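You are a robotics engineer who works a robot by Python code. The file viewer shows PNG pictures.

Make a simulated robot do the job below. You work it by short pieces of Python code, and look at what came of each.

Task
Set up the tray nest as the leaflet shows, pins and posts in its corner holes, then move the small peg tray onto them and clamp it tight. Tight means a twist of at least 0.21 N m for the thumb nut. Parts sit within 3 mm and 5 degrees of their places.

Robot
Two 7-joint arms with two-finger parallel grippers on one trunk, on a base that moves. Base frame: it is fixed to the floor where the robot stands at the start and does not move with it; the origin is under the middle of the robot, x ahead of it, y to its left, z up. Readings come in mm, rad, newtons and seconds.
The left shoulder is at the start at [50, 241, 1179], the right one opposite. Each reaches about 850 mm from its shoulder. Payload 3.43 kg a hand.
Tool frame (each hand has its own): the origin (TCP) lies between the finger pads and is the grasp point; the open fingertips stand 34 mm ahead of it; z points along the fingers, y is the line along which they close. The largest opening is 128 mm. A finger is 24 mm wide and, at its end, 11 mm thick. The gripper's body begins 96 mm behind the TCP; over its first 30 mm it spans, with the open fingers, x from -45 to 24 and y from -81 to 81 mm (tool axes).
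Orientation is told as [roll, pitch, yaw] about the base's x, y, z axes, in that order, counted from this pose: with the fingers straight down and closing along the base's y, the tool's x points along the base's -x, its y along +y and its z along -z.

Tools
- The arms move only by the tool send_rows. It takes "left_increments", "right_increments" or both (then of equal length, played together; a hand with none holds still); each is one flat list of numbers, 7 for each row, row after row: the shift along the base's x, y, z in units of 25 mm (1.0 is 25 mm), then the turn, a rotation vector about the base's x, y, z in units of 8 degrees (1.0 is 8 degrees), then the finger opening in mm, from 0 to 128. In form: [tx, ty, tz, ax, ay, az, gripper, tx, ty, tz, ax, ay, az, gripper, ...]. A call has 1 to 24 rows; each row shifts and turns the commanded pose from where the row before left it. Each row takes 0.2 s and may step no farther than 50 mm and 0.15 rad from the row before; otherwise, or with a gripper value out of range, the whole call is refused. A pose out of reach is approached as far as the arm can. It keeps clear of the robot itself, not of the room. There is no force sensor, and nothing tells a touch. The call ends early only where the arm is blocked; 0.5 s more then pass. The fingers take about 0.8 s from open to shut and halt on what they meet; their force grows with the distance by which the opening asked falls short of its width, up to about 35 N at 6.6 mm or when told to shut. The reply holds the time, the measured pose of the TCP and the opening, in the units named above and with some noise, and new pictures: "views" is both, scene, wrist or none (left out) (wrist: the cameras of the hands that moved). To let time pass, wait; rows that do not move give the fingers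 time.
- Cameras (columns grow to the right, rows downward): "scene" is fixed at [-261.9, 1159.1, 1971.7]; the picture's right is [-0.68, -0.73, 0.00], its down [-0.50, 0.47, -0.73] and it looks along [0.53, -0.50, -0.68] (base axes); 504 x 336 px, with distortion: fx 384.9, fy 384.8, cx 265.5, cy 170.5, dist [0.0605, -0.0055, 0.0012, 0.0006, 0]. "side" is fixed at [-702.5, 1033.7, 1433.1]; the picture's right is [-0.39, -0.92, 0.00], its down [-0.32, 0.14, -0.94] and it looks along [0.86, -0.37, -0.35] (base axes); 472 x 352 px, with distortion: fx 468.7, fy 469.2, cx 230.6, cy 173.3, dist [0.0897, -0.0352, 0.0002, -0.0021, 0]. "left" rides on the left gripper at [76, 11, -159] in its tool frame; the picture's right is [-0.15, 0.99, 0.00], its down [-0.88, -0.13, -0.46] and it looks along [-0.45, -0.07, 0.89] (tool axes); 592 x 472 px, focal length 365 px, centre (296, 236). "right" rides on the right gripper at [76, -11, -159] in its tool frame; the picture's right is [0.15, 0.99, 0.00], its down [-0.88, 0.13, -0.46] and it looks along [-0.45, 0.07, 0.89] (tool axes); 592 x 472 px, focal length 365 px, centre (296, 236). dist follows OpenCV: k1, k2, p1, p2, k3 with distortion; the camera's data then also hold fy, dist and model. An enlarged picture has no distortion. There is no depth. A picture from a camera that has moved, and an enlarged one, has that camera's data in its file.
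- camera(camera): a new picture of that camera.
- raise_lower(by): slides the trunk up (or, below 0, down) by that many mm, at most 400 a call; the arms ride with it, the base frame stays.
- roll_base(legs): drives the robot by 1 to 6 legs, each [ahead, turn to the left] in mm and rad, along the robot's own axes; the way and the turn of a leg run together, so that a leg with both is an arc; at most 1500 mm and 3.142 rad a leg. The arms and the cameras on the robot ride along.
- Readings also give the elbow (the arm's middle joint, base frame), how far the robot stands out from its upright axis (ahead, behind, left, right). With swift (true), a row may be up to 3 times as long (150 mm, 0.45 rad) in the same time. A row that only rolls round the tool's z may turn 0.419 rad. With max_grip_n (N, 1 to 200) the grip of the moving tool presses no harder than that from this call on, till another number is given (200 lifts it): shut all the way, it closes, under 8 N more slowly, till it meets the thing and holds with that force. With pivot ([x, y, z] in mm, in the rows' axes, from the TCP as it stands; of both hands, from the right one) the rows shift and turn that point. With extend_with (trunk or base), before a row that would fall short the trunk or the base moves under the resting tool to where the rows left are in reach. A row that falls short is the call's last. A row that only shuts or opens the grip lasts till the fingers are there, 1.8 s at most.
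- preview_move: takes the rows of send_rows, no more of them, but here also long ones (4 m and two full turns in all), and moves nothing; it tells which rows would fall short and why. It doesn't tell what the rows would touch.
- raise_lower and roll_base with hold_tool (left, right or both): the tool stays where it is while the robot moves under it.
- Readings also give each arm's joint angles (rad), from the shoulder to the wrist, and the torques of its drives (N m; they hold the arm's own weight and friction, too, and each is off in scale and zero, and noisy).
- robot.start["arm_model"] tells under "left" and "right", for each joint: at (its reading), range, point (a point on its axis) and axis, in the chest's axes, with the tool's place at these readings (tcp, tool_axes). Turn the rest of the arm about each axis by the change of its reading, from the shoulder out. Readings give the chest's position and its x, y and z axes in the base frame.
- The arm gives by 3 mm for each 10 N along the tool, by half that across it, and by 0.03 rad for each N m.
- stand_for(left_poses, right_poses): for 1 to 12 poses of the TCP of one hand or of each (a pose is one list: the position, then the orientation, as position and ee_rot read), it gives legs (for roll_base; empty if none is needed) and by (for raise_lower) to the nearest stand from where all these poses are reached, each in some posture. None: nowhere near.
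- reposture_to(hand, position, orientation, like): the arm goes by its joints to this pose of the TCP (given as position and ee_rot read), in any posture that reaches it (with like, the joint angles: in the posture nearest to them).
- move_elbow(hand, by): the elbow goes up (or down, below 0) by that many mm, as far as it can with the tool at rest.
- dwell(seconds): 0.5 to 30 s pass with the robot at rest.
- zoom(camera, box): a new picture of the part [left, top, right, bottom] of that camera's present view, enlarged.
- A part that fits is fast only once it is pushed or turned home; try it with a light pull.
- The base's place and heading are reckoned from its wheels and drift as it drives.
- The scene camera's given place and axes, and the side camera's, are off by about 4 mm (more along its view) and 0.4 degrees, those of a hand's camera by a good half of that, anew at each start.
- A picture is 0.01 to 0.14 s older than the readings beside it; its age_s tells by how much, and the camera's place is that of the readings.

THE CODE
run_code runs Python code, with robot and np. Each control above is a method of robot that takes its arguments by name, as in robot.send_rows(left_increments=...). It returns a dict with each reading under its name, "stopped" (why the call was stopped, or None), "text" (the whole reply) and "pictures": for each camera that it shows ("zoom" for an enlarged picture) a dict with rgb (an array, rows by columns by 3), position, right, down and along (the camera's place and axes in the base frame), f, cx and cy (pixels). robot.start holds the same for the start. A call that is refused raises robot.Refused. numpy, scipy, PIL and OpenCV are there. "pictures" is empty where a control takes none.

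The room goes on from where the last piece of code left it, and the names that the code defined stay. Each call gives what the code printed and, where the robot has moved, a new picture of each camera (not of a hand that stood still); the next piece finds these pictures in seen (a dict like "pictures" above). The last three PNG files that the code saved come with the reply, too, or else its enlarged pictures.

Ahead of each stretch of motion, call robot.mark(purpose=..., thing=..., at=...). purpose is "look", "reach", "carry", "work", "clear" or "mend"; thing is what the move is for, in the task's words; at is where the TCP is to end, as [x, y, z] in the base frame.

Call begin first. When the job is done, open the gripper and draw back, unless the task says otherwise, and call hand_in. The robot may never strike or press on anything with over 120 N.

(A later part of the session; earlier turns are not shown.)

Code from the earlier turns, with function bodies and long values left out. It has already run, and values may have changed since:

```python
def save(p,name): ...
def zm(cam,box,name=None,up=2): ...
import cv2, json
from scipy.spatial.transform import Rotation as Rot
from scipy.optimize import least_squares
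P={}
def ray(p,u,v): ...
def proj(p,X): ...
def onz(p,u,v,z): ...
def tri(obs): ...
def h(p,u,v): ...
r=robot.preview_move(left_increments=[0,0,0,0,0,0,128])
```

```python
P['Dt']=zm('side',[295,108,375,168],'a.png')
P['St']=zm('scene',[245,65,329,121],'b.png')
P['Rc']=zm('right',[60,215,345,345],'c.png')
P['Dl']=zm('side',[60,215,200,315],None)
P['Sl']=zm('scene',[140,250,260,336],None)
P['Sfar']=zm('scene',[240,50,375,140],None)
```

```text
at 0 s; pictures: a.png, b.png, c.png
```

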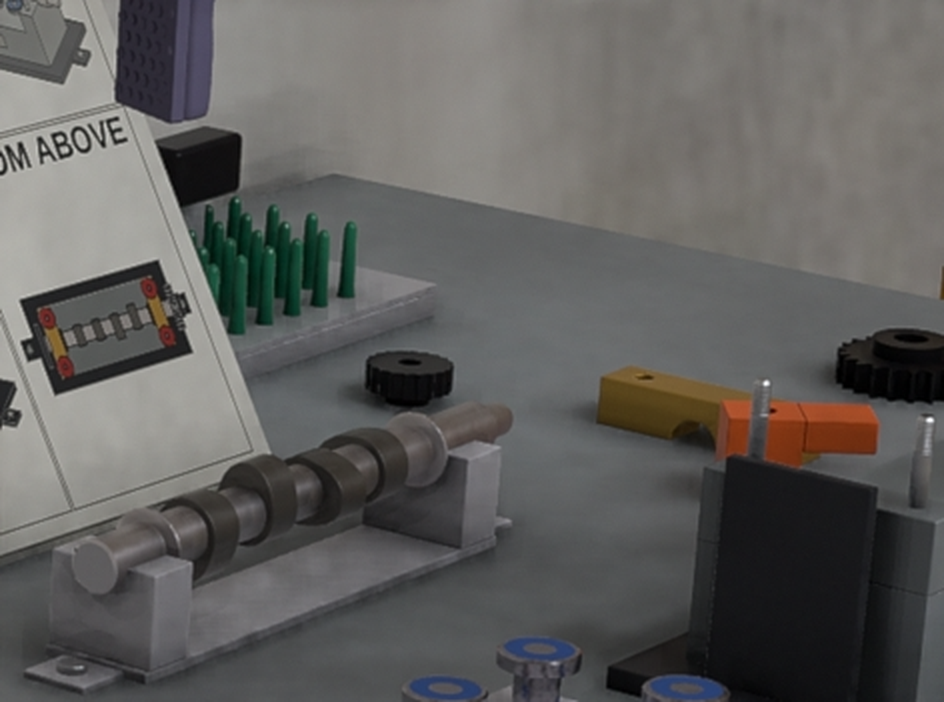

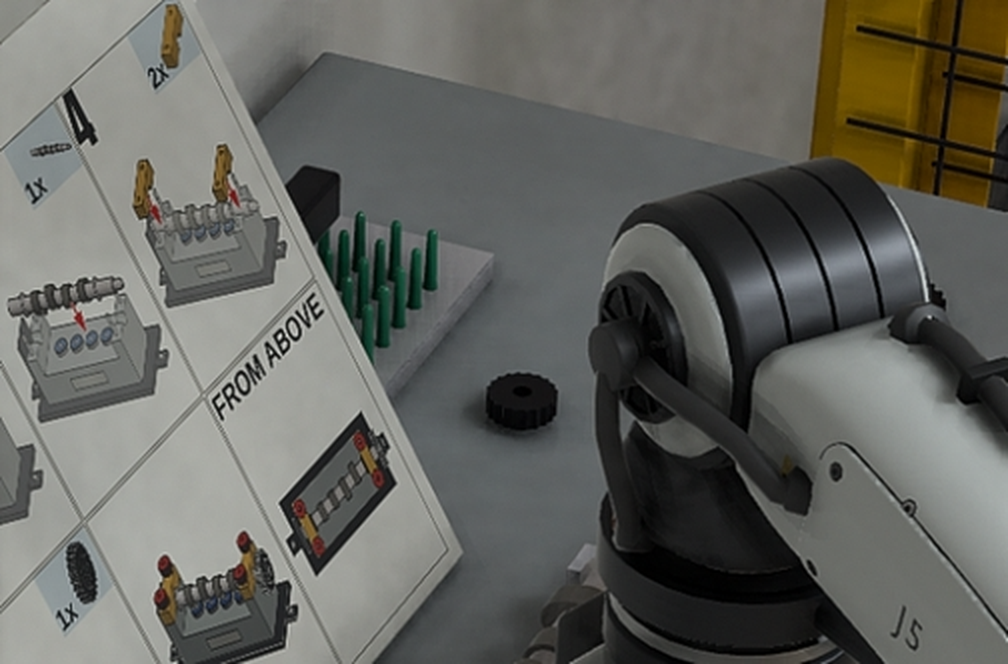

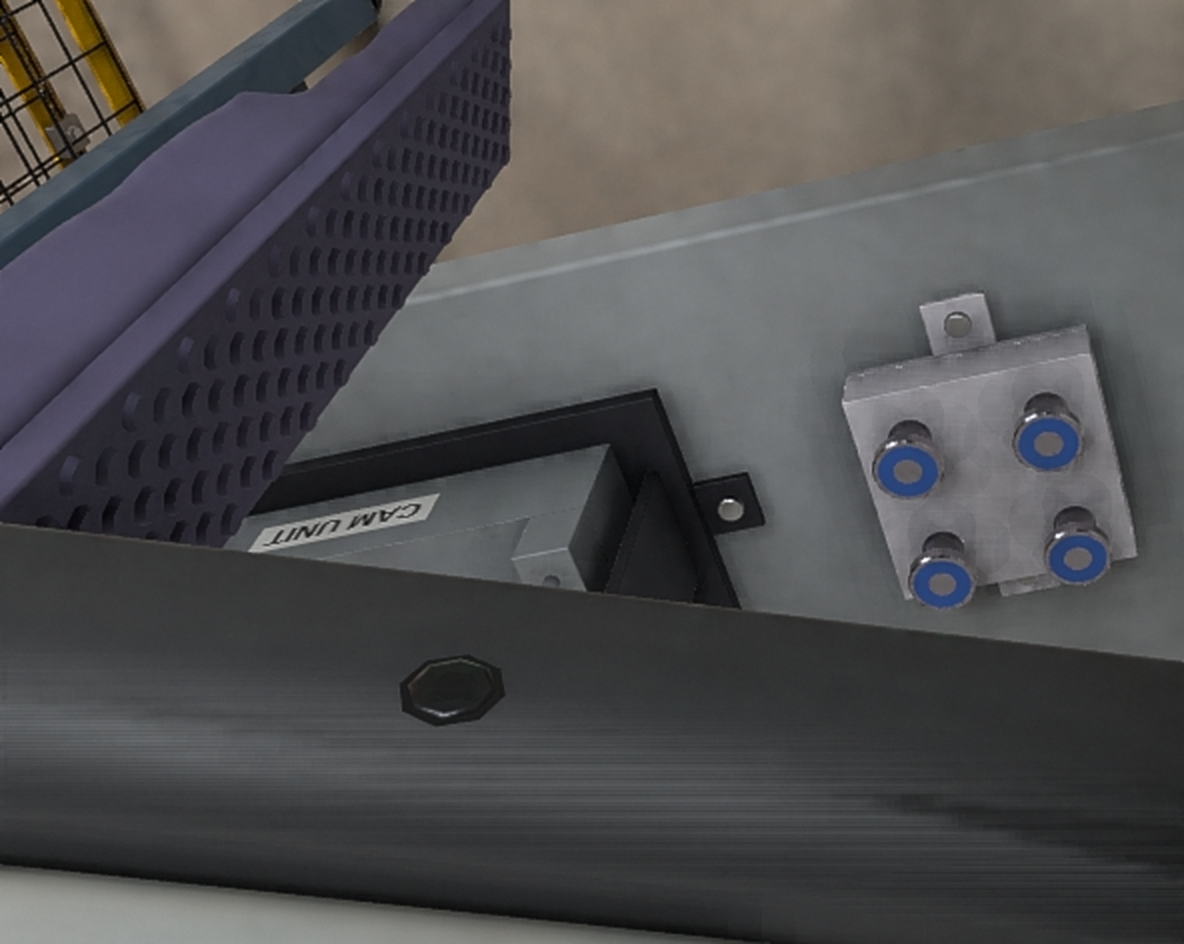

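```python
from scipy import ndimage as ndi
def gray(p): return np.asarray(p['rgb'],float).mean(2)
def dark_center(p,u,v,rad,show=False):
    # u,v continuous px; ellipse fit on subpixel edge of dark blob
    g=ndi.gaussian_filter(gray(p),0.6)
    for it in range(2):
        pts=[]
        for a in np.linspace(0,2*np.pi,48,endpoint=False):
            rs=np.arange(0,rad,0.1)
            val=ndi.map_coordinates(g,[v-0.5+rs*np.sin(a),u-0.5+rs*np.cos(a)],order=1,mode='nearest')
            lo=np.min(val[:len(val)//2]); hi=np.median(val[-20:])
            th=lo+(hi-lo)*0.55
            idx=np.where(val<th)[0]
            if len(idx)==0: continue
            i=idx[-1]
            if i>=len(rs)-2: continue
            pts.append([u+rs[i]*np.cos(a),v+rs[i]*np.sin(a)])
        pts=np.array(pts,np.float32)
        (u,v),(a1,a2),ang=cv2.fitEllipse(pts)
    return u,v,a1,a2
# grid index (i: 0 near..2 far ; j: 0 right..4 left)
def grid_guess(c):
    H=cv2.getPerspectiveTransform(np.float32([[0,0],[2,0],[2,4],[0,4]]),np.float32(c)/2)
    return {(i,j):cv2.perspectiveTransform(np.float32([[[i,j]]]),H)[0,0] for i in range(3) for j in range(5)}
OBS=[]  # (pic key, point id, u, v, sigma px)
G={'Ln':(grid_guess([(325,520),(448,723),(814,530),(709,300)]),16),
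   'Sn':(grid_guess([(645,231),(486,175),(362,376),(529,439)]),11),
   'Dn':(grid_guess([(675,290),(513,229),(266,333),(431,403)]),12),
   'Rn':({(0,0):(497,135),(1,0):(492,199),(2,0):(485,259),(0,1):(562,122),(1,1):(554,187),(2,1):(546,248)},18)}
for k,(gg,rad) in G.items():
    for ij,(u,v) in gg.items():
        if k=='Dn' and ij==(2,4): continue
        u2,v2,a1,a2=dark_center(P[k],u,v,rad)
        OBS.append((k,('h',)+ij,u2,v2,0.4))
        if ij in[(0,0),(1,1),(0,4)]: print(k,ij,np.round([u,v,u2,v2,a1,a2],1))
def add(pid,*obs,s=1.0):
    for k,u,v in obs: OBS.append((k,pid,u/2,v/2,s))
add('studR',('Ln',260,744),('Rn',904,511),('Sn',608,73),('Dn',674,115))
add('studL',('Ln',954,369),('Sn',399,421),('Dn',253,290))
add('blueR',('Rn',210,628),('Sp',588,293),('Dp',212,437))
add('blueL',('Lp',918,455),('Sp',554,347),('Dp',154,461))
add('redR',('Rn',206,509),('Sp',685,298),('Dp',301,432))
add('redL',('Sp',653,353),('Dp',244,458))
add('cNR',('Ln',72,541),('Rn',717,211),('Sn',773,151),('Dn',872,260))
add('cNL',('Ln',903,46),('Sn',534,599),('Dn',355,509))
add('bNR',('Rn',682,186),('Dn',870,305))
add('bNL',('Sn',532,625),('Dn',355,560))
add('tapA',('Rc',907,471),('Lp',128,680),('Sp',794,117),('Dp',498,365))
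add('tapB',('Rc',1048,444),('Dp',443,390))
add('tapC',('Rc',1078,558),('Sp',673,143),('Dp',357,366))
add('tapD',('Rc',942,583),('Dp',412,343))
add('nutL',('Sl',749,232),('Dl',721,220))
add('clampL',('Sl',681,401),('Dl',549,281))
add('clampLn1',('Sl',701,311),('Dl',615,230))
add('clampLn2',('Sl',747,329),('Dl',656,250))
add('clampLb',('Sl',696,479),('Dl',546,390))
add('clampLt',('Sl',695,437),('Dl',541,306))
add('nutR',('St',522,390),('Dt',410,362))
add('trayc',('St',494,254),('Dt',437,284))
add('peg',('St',432,231),('Dt',351,223))
add('tablec',('St',328,53),('Dt',337,174))
CAM={'L':'left','R':'right','S':'scene','D':'side'}
def corr(p,d):
    # d: 3 transl (cam axes), 3 rot (cam axes)
    R=np.stack([p['right'],p['down'],p['along']],1); U,_,Vt=np.linalg.svd(R); R=U@Vt
    R2=R@Rot.from_rotvec(d[3:6]).as_matrix()
    q=dict(p); q['position']=p['position']+R@d[:3]; q['right'],q['down'],q['along']=R2.T
    return q
ids=sorted({o[1] for o in OBS if o[1][0]!='h'})
X0={i:tri([(P[o[0]],o[2],o[3]) for o in OBS if o[1]==i])[0] for i in ids}
def hole(g,i,j):
    c,s=np.cos(g[3]),np.sin(g[3]); a=(i-1)*g[4]; b=(j-2)*g[5]
    return np.array([g[0]+c*a-s*b,g[1]+s*a+c*b,g[2]])
def res(x):
    D=dict(zip('LRSD',x[:24].reshape(4,6))); g=x[24:30]; X=dict(zip(ids,x[30:].reshape(-1,3)))
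    Q={k:corr(P[k],D[k[0]]) for k in {o[0] for o in OBS}}
    r=[]
    for k,i,u,v,s in OBS:
        Y=hole(g,i[1],i[2]) if i[0]=='h' else X[i]
        r+=list((proj(Q[k],Y)-[u,v])/s)
    for c in 'LR': r+=list(D[c]/[1.5,1.5,1.5,.003,.003,.003])
    for c in 'SD': r+=list(D[c]/[3,3,6,.005,.005,.005])
    r.append((X['studR'][2]-X['studL'][2])/0.2);r.append((X['cNR'][2]-g[2])/0.2);r.append((X['cNL'][2]-g[2])/0.2)
    return np.array(r)
x0=np.r_[np.zeros(24),391,492,862,0.354,40,32,np.concatenate([X0[i] for i in ids])]
sol=least_squares(res,x0,loss='soft_l1',x_scale='jac'); x=sol.x
print(np.sqrt(np.mean(sol.fun**2))); print(x[:24].reshape(4,6)); print(x[24:30])
DC=dict(zip('LRSD',x[:24].reshape(4,6))); g=x[24:30]; X=dict(zip(ids,x[30:].reshape(-1,3)))
for i in ids: print(i,np.round(X[i],1))
```

```text
Ln (0, 0) [162.5 260.  162.7 260.1  19.5  19.6]
Ln (0, 4) [354.5 150.  354.8 150.2  20.4  22.7]
Ln (1, 1) [239.  287.8 239.  288.   18.4  19.6]
Sn (0, 0) [322.5 115.5 322.8 115.8  10.1  13.5]
Sn (0, 4) [264.5 219.5 264.7 220.   11.6  14.2]
Sn (1, 1) [268.1 125.8 268.5 126.2  10.3  13.4]
Dn (0, 0) [337.5 145.  338.  145.4   6.6  16.4]
Dn (0, 4) [215.5 201.5 215.7 201.9   7.8  17.4]
Dn (1, 1) [267.3 142.3 267.4 142.5   6.8  16. ]
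Rn (0, 0) [497.  135.  497.6 135.3  18.4  26.8]
Rn (1, 1) [554.  187.  553.8 187.2  17.1  26.3]
0.30982170170550005
[[-0.2913 -0.1861 -0.0344  0.0036  0.0023  0.0003]
 [ 0.4251  0.8236  0.2892  0.0006 -0.0027  0.0017]
 [ 0.8545  0.0566 -1.4532  0.0018  0.0085 -0.0039]
 [ 1.1238  0.5648 -2.91    0.0005  0.0035  0.0019]]
[384.4527 487.6084 869.8974   0.3779  39.9129  32.9542]
bNL [263.9 589.8 851.1]
bNR [366.6 330.4 851.2]
blueL [488.4 268.1 886.4]
blueR [504.4 226.8 886.7]
cNL [263.9 589.8 869.9]
cNR [366.5 331.  869.9]
clampL [246.2 844.8 882.9]
clampLb [231.5 851.5 850.5]
clampLn1 [270.8 815.4 883.4]
clampLn2 [252.6 806.2 882.8]
clampLt [230.7 850.7 883.3]
nutL [294.1 772.  865.7]
nutR [ 923.  -134.1  864.3]
peg [1014.4 -167.3  891.5]
redL [441.4 250.1 902.4]
redR [457.7 208.2 902.6]
studL [343.5 591.4 913.8]
studR [425.7 383.9 913.8]
tablec [1221.9 -303.   848.7]
tapA [521.1  47.9 892.8]
tapB [503.6  94.5 891.8]
tapC [549.6 113.  892.3]
tapD [568.   66.5 891.8]
trayc [1014.6 -209.5  862.6]
at 0 s; pictures: none, as the robot has not moved
```

```python
P['Srob']=zm('scene',[250,130,504,336],'a.png')
P['Drob']=zm('side',[250,120,472,352],'b.png')
P['Sfen']=zm('scene',[290,0,504,145],'c.png')
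ea=np.array([np.cos(g[3]),np.sin(g[3]),0]); eb=np.array([-ea[1],ea[0],0]); ez=np.array([0,0,1.]); C0=np.array([g[0],g[1],0])
def ab(Xp): d=np.asarray(Xp,float)-C0; return np.round([d@ea,d@eb,d[2]],1)
def xyz(a,b,z): return C0+a*ea+b*eb+z*ez
def Q(k): return corr(P[k],DC[k[0]])
for i in ids: print(i,ab(X[i]))
print('clampR hole',ab(onz(Q('Dt'),762/2,406/2,883)), 'nose',ab(onz(Q('Dt'),878/2,422/2,883)),ab(onz(Q('Dt'),872/2,406/2,883)),'heel',ab(onz(Q('Dt'),722/2,401/2,883)),ab(onz(Q('Dt'),730/2,418/2,883)))
print('edge',ab(onz(Q('Sn'),655/2,640/2,850)),ab(onz(Q('Sn'),935/2,50/2,850)))
print('handle',tri([h(Q('Dt'),241,134),h(Q('St'),340,172)]),ab(tri([h(Q('Dt'),241,134),h(Q('St'),340,172)])[0]))
print('tray edge',ab(onz(Q('St'),392/2,378/2,862.6)),ab(onz(Q('Dt'),240/2,352/2,862.6)))
print('leaflet2 corner',ab(tri([h(Q('Dt'),271,458),h(Q('St'),462,553)])[0]))
print('bench corner',ab(onz(Q('Sfar'),953/2,308/2,850)))
```

```text
bNL [-74.4 139.4 851.1]
bNR [ -74.6 -139.5  851.2]
blueL [  15.6 -242.3  886.4]
blueR [  15.3 -286.7  886.7]
cNL [-74.4 139.5 869.9]
cNR [ -74.4 -138.9  869.9]
clampL [  3.3 383.  882.9]
clampLb [ -7.8 394.7 850.5]
clampLn1 [ 15.3 346.6 883.4]
clampLn2 [ -5.  344.8 882.8]
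clampLt [ -8.9 394.3 883.3]
nutL [ 20.9 297.6 865.7]
nutR [ 271.2 -776.5  864.3]
peg [ 343.8 -841.2  891.5]
redL [ -34.7 -241.8  902.4]
redR [ -35.  -286.7  902.6]
studL [  0.2 111.6 913.8]
studR [   0.1 -111.6  913.8]
tablec [  486.6 -1043.8   848.7]
tapA [ -35.2 -459.2  892.8]
tapB [ -34.3 -409.4  891.8]
tapC [  15.3 -409.1  892.3]
tapD [  15.2 -459.1  891.8]
trayc [ 328.4 -880.5  862.6]
clampR hole [ 117.6 -761.   883. ] nose [  79.1 -772.2  883. ] [  90.4 -788.1  883. ] heel [ 130.7 -756.6  883. ] [ 117.8 -740.4  883. ]
edge [-123.   123.8  850. ] [-117.8 -254.6  850. ]
handle (array([1039.2485, -131.652 ,  924.6536]), [0.4, 0.4]) [ 380.1 -817.2  924.7]
tray edge [ 328.1 -762.8  862.6] [ 326.8 -747.7  862.6]
leaflet2 corner [ 248.1 -656.2  858.4]
bench corner [  -90.1 -1044.8   850. ]
at 0 s; pictures: a.png, b.png, c.png
```

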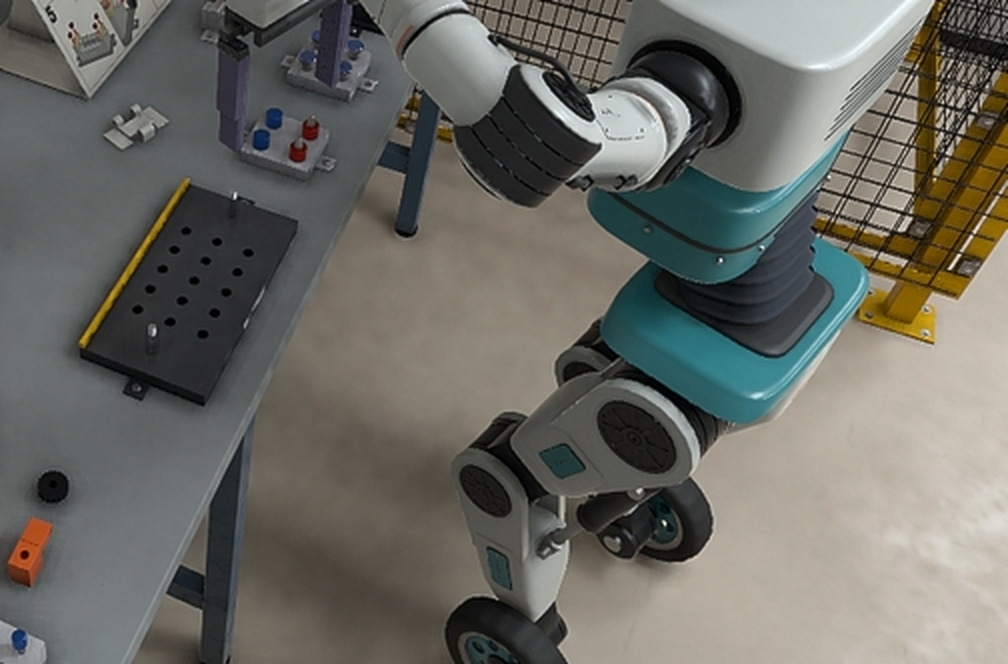

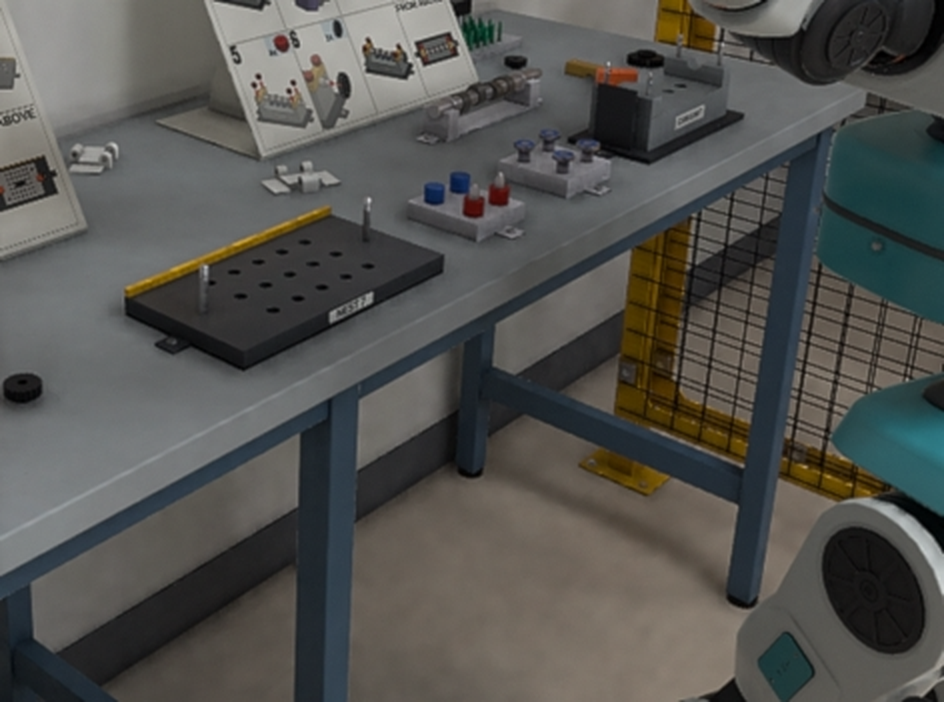

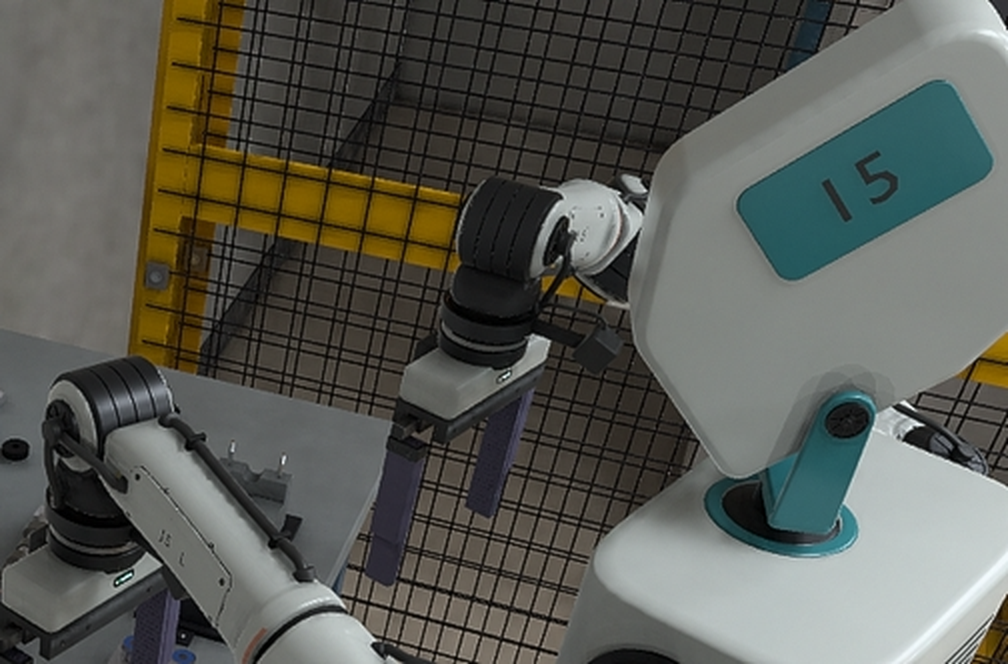

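```python
P['Dp6']=zm('side',[272,162,350,220],'a.png')
P['Rp6']=zm('right',[362,222,461,301],'b.png')
P['Dleaf']=zm('side',[60,110,139,169],'c.png')
```

```text
at 0 s; pictures: a.png, b.png, c.png
```

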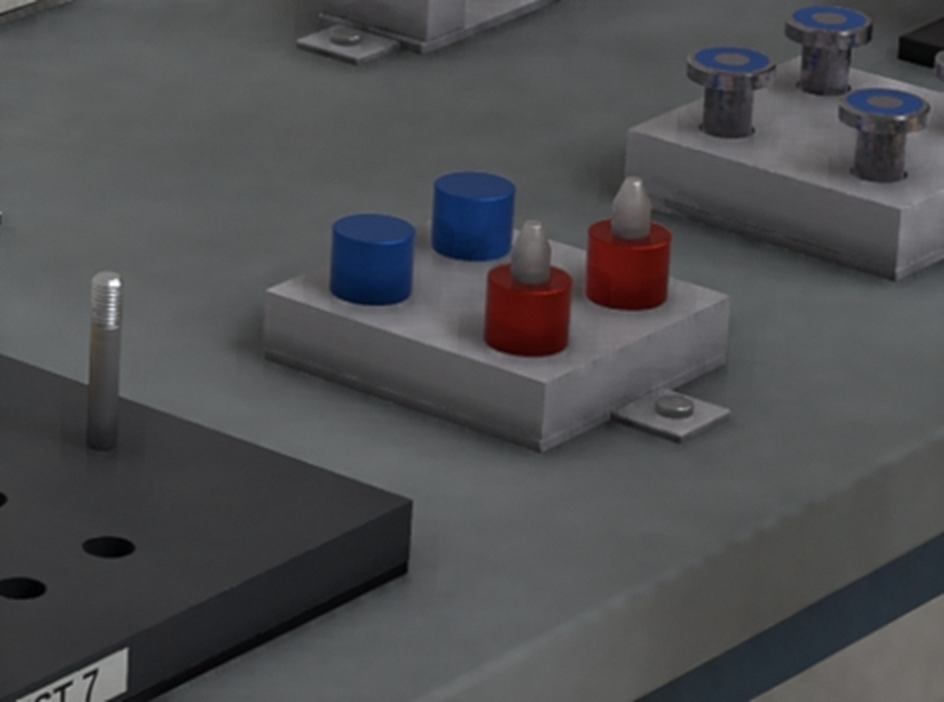

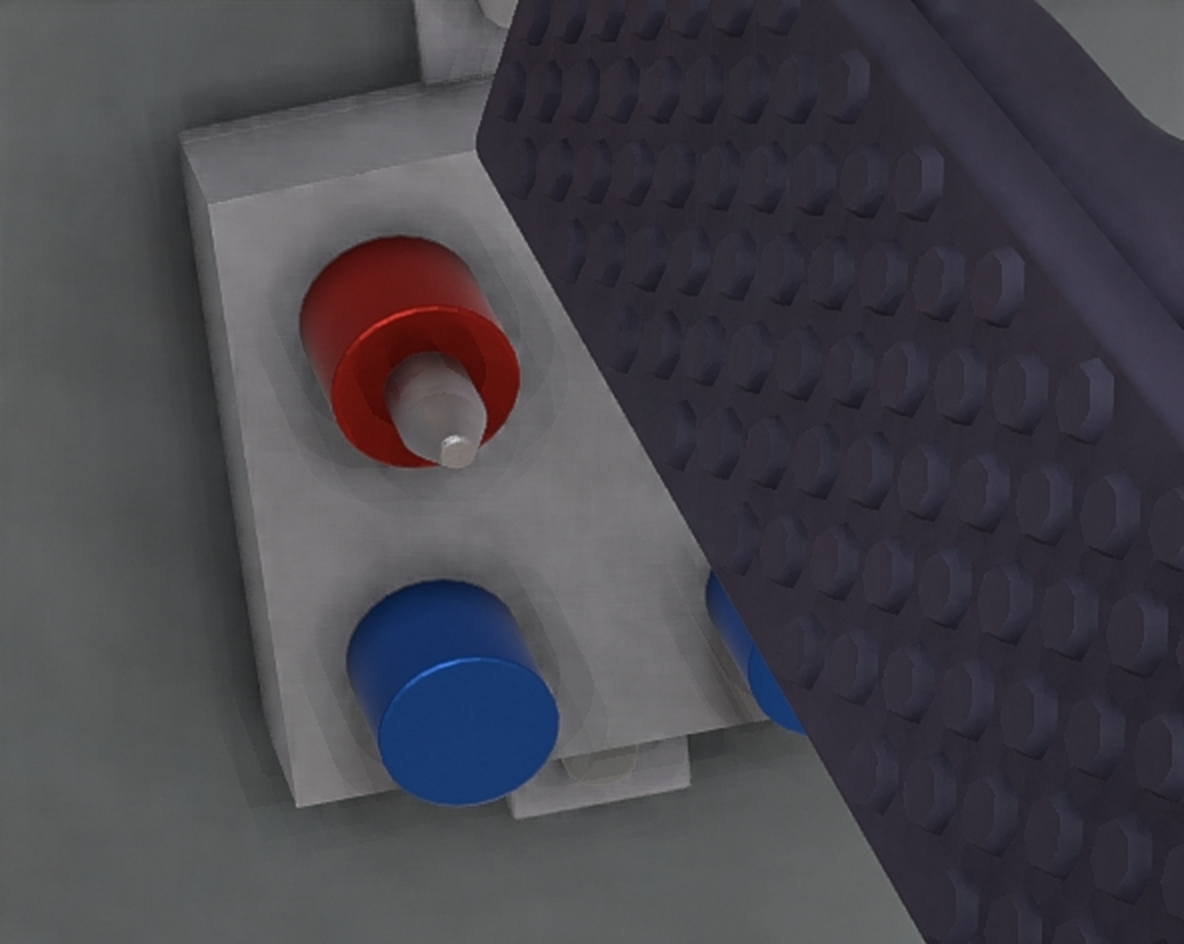

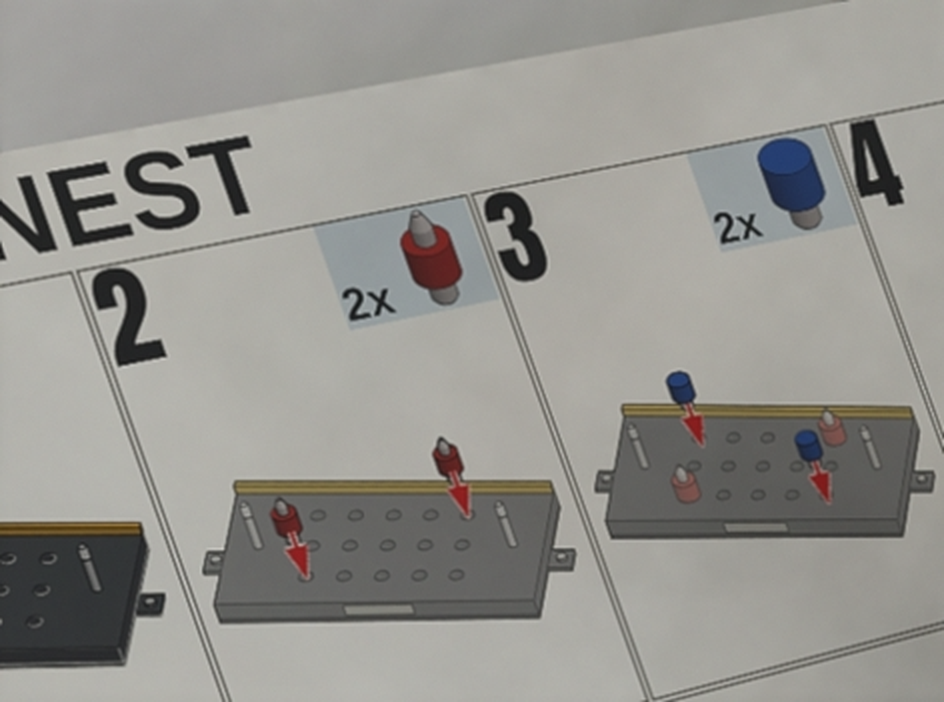

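```python
np.set_printoptions(precision=2,suppress=True,linewidth=170)
R0=np.diag([-1.,1,-1])
def Rtool(rpy): return Rot.from_euler('xyz',rpy).as_matrix()@R0
def rpy(R): return Rot.from_matrix(R@R0).as_euler('xyz')
def Ryaw(y): return Rtool([0,0,y])
LAST=dict(robot.start)
CMD={s:dict(p=np.array(robot.start[s+'_position'],float),R=Rtool([0,0,0]),w=128.) for s in('left','right')}
CMD['left']['p']=np.array([324.5,436.8,1175.5]); CMD['right']['p']=np.array([302.,40.9,1172.8])
LOG=[]
def path(side,way,vmax=40,wmax=0.12,w=None,wspan=(0,1),blend=25,n=None,start=None):
    """way: list of (p,R or None); smooth path with rounded corners, eased speed. returns list of (p,R,w)"""
    c=start or CMD[side]; ps=[c['p']]; Rs=[c['R']]
    for p,R in way: ps.append(np.array(p,float)); Rs.append(Rs[-1] if R is None else R)
    L=[max(np.linalg.norm(ps[i+1]-ps[i])/vmax,Rot.from_matrix(Rs[i+1]@Rs[i].T).magnitude()/wmax,1e-6) for i in range(len(ps)-1)]
    S=np.r_[0,np.cumsum(L)]
    N=600; ss=np.linspace(0,S[-1],N)
    PP=np.stack([np.interp(ss,S,[p[k] for p in ps]) for k in range(3)],1)
    if len(ps)>2 and blend>0:
        k=int(min(N//3,max(1,blend/vmax/S[-1]*N)))
        ext=np.r_[2*PP[0]-PP[k:0:-1],PP,2*PP[-1]-PP[-2:-k-2:-1]]
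        ker=np.ones(2*k+1)/(2*k+1)
        PP=np.stack([np.convolve(ext[:,j],ker,'valid') for j in range(3)],1)
    def Rat(s):
        i=min(np.searchsorted(S,s,side='right')-1,len(L)-1); f=(s-S[i])/L[i]
        return Rot.from_rotvec(Rot.from_matrix(Rs[i+1]@Rs[i].T).as_rotvec()*f).as_matrix()@Rs[i]
    if n is None: n=int(np.ceil(S[-1]+(1.5 if S[-1]>2 else 0.6)))
    n=max(n,1)
    sp=np.minimum(1,np.minimum(np.arange(n)+0.6,np.arange(n)[::-1]+0.6)/2.0); u=np.cumsum(sp)/sp.sum()
    out=[]
    for k,uu in enumerate(u):
        s=uu*S[-1]; p=np.array([np.interp(s,ss,PP[:,j]) for j in range(3)])
        ww=c['w'] if w is None else c['w']+(w-c['w'])*np.clip(((k+1)/n-wspan[0])/max(wspan[1]-wspan[0],1e-6),0,1)
        out.append((p,Rat(min(s,S[-1])),ww))
    out[-1]=(ps[-1],Rs[-1],out[-1][2])
    return out
def torows(side,pts,start=None):
    c=start or CMD[side]; p,R=c['p'],c['R']; rows=[]
    for q,Rq,w in pts:
        rows+=list((q-p)/25)+list(Rot.from_matrix(Rq@R.T).as_rotvec()/np.radians(8))+[float(w)]; p,R=q,Rq
    return [float(v) for v in rows]
def show(r,sides=('left','right')):
    for s in sides:
        e=np.array(r[s+'_position'])-CMD[s]['p']; er=Rot.from_matrix(Rtool(r[s+'_ee_rot'])@CMD[s]['R'].T).as_rotvec()
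        print(s,'t',r['t'],'pos',r[s+'_position'],'err',e,'rot',r[s+'_ee_rot'],'rerr(mrad)',np.round(er*1000),'w',r[s+'_width'])
        print('   q',r[s+'_joint angles'],'tau',r[s+'_joint torques'],'elbow',r[s+'_elbow'],'chest',r['chest position'])
    if r['stopped']: print('STOPPED',r['stopped'],r['text'])
def run(left=None,right=None,views='none',quiet=False,**kw):
    global LAST
    d={s:list(v) for s,v in(('left',left),('right',right)) if v}
    n=max(len(v) for v in d.values())
    for s in d: d[s]+= [d[s][-1]]*(n-len(d[s]))
    for i in range(0,n,24):
        a={s+'_increments':torows(s,v[i:i+24]) for s,v in d.items()}
        if views!='none' and i+24>=n: a['views']=views
        r=robot.send_rows(**a,**kw); LAST=r; LOG.append(r)
        for s,v in d.items():
            q=v[i:i+24][-1]; CMD[s]=dict(p=np.array(q[0]),R=q[1],w=q[2])
        if r['stopped'] or 'short' in r['text']:
            print('!!!',r['text']); break
    if not quiet: show(r,list(d))
    return r
def prev(side,pts,start=None):
    st=max(1,int(np.ceil(len(pts)/24))); pp=pts[::-1][::st][::-1]
    return robot.preview_move(**{side+'_increments':torows(side,pp)})['text']
YB=g[3]
tgt=X['redL'].copy(); tgt[2]=960
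pl=path('left',[(tgt+[0,0,40],Ryaw(YB)),(tgt,None)],w=42,wspan=(0.2,0.9))
print(len(pl),prev('left',pl))
for nm,pt in dict(redL=X['redL'],redR=X['redR'],blueR=X['blueR'],h20=hole(g,2,0),h04=hole(g,0,4),h24=hole(g,2,4),nutL=X['nutL'],clampL=X['clampL']).items():
    print(nm,prev('left',path('left',[([pt[0],pt[1],905],Ryaw(YB))])))
# finger tip corners in the tool frame
def to_tool(p,side,u,v,y):
    o,d=ray(p,u/2,v/2); Rt=CMD[side]['R']; o=Rt.T@(o-CMD[side]['p']); d=Rt.T@d; return o+d*(y-o[1])/d[1]
for k,u,v,y in[('Ln',857,551,64),('Ln',857,712,64),('Lp',828,133,-64),('Lp',891,338,-64)]: print(k,to_tool(Q(k),'left',u,v,y))
for k,u,v,y in[('Rn',272,195,64),('Rn',215,380,64),('Rc',510,160,-64)]: print(k,to_tool(Q(k),'right',u,v,y))
```

```text
10 every row is in reach
redL every row is in reach
redR every row is in reach
blueR every row is in reach
h20 every row is in reach
h04 every row is in reach
h24 every row is in reach
nutL every row is in reach
clampL left hand would fall short: row 13, 14 (row 13: the arm is stretched; short by 19.0 mm and 0.017 rad; no clear posture reaches the last pose from here; it does with the tool turned by [0.489, 0.192, 0.0] rad about the base axes; with extend_with the robot looks for a place from which the rows are in reach)
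Ln [12.28 64.   32.02]
Ln [-10.57  64.    32.25]
Lp [ 11.52 -64.    32.91]
Lp [-11.31 -64.    32.59]
Rn [13.36 64.   31.24]
Rn [-9.23 64.   30.9 ]
Rc [-12.32 -64.    37.67]
at 0 s; pictures: scene, side
```

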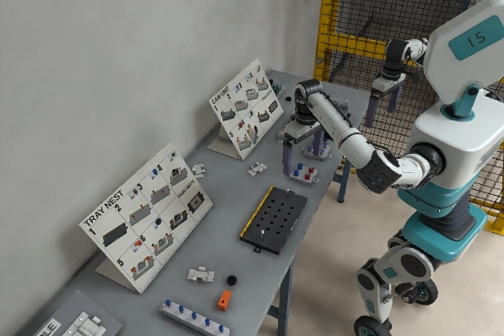

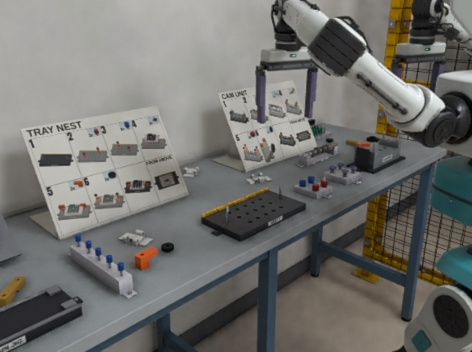

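```python
tgt=X['redL'].copy(); tgt[2]=950
robot.mark(purpose='reach',thing='first red pin',at=[float(tgt[0]),float(tgt[1]),906.])
r=run(left=path('left',[(tgt+[0,0,45],Ryaw(YB)),(tgt,None)],w=38,wspan=(0.1,0.8)),views='wrist')
p=r['pictures']['left']; print(p['position'],p['along'])
RD={}  # picture key -> reading
def campose_in_tool(p,r,side):
    Rt=Rtool(r[side+'_ee_rot']); return Rt.T@(p['position']-np.array(r[side+'_position']))
print(campose_in_tool(p,r,'left'),campose_in_tool(robot.start['pictures']['left'],robot.start,'left'))
print(CMD['left']['R'].T@(p['position']-CMD['left']['p']))
def snap(key,cam,box,name=None):
    P[key]=zm(cam,box,name); RD[key]=(LAST,{s:dict(CMD[s]) for s in CMD}); return P[key]
P['L1']=p
snap('L1z','left',[200,120,400,280],'a.png');
```

```text
left t 2.5 pos [441.1, 251.3, 948.3] err [-0.32  1.23 -1.7 ] rot [0.002, -0.001, 0.38] rerr(mrad) [ 2. -0.  2.] w 38.0
   q [-0.862, 2.443, 0.641, 1.883, 2.004, -1.056, 1.196] tau [11.15, 2.97, 4.94, -2.84, -0.06, 0.03, 0.01] elbow [247.3, 433.4, 1325.9] chest [0.3, -0.1, 1178.0]
[ 367.2  234.9 1106.5] [ 0.44  0.11 -0.89]
[  74.55   12.5  -158.25] [  77.27   12.63 -156.84]
[  74.58   13.29 -156.5 ]
at 2 s; pictures: scene, left, side, a.png
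```

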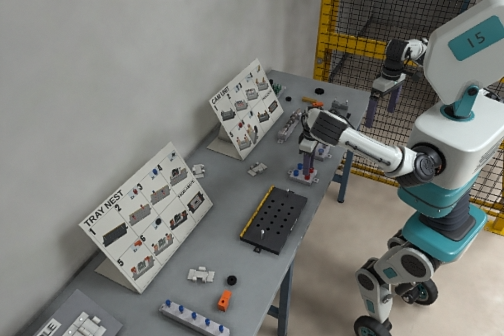

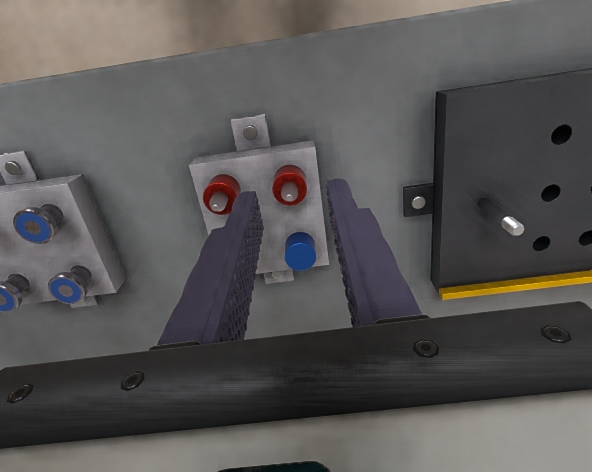

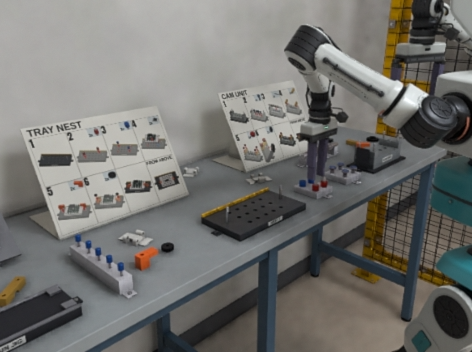

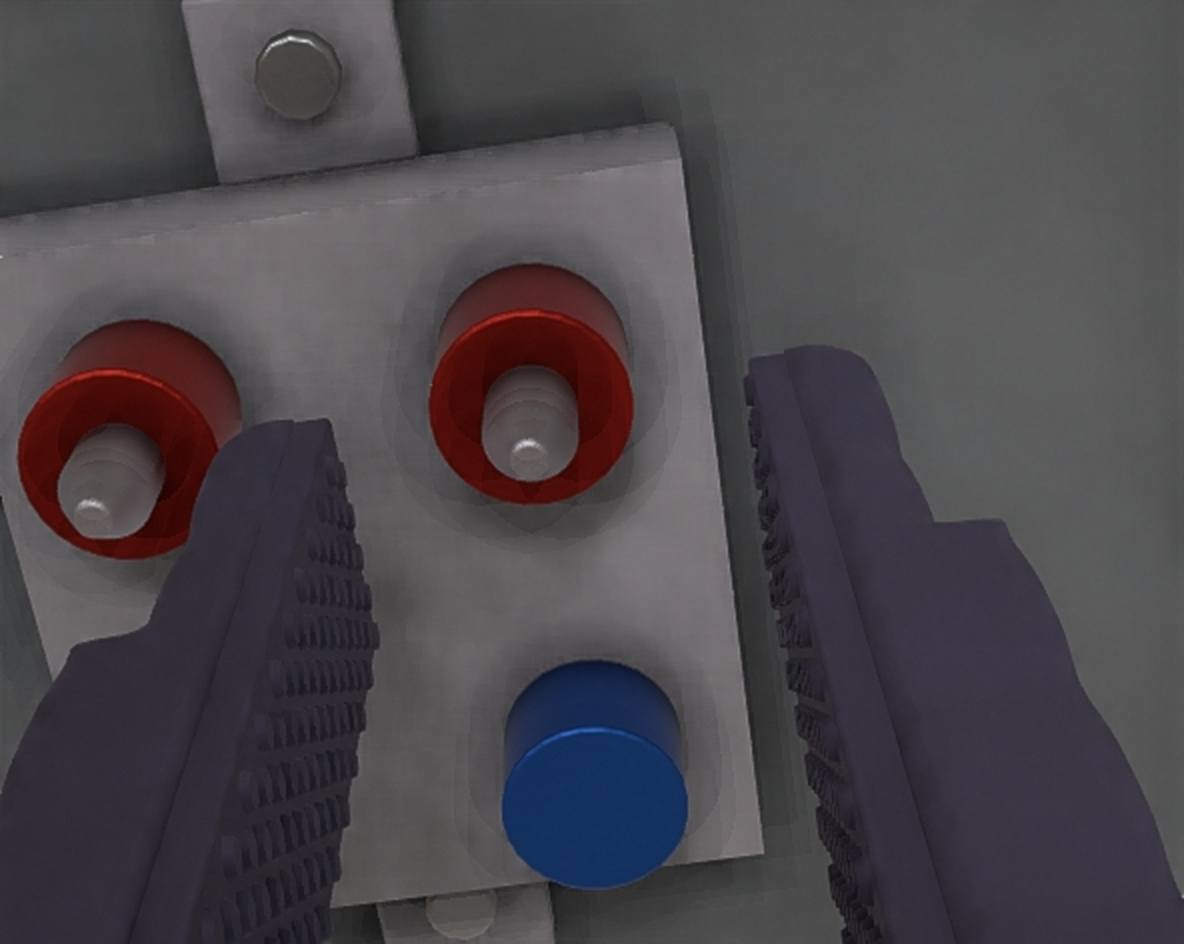

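```python
snap('L1a','left',[228,150,352,249],'a.png'); snap('L1n','left',[410,80,592,300],'b.png'); snap('L1p','left',[185,135,355,290],None)
snap('D1','side',[272,150,350,208],'c.png')
def RC(p):
    R=np.stack([p['right'],p['down'],p['along']],1); U,_,Vt=np.linalg.svd(R); return U@Vt
for r_,p_ in((robot.start,robot.start['pictures']['left']),(LAST,P['L1'])):
    print(np.round(Rtool(r_['left_ee_rot']).T@RC(p_),4))
```

```text
[[-0.14 -0.88 -0.45]
 [ 0.99 -0.13 -0.07]
 [-0.   -0.46  0.89]]
[[-0.14 -0.88 -0.45]
 [ 0.99 -0.13 -0.07]
 [-0.   -0.45  0.89]]
at 2 s; pictures: a.png, b.png, c.png
```

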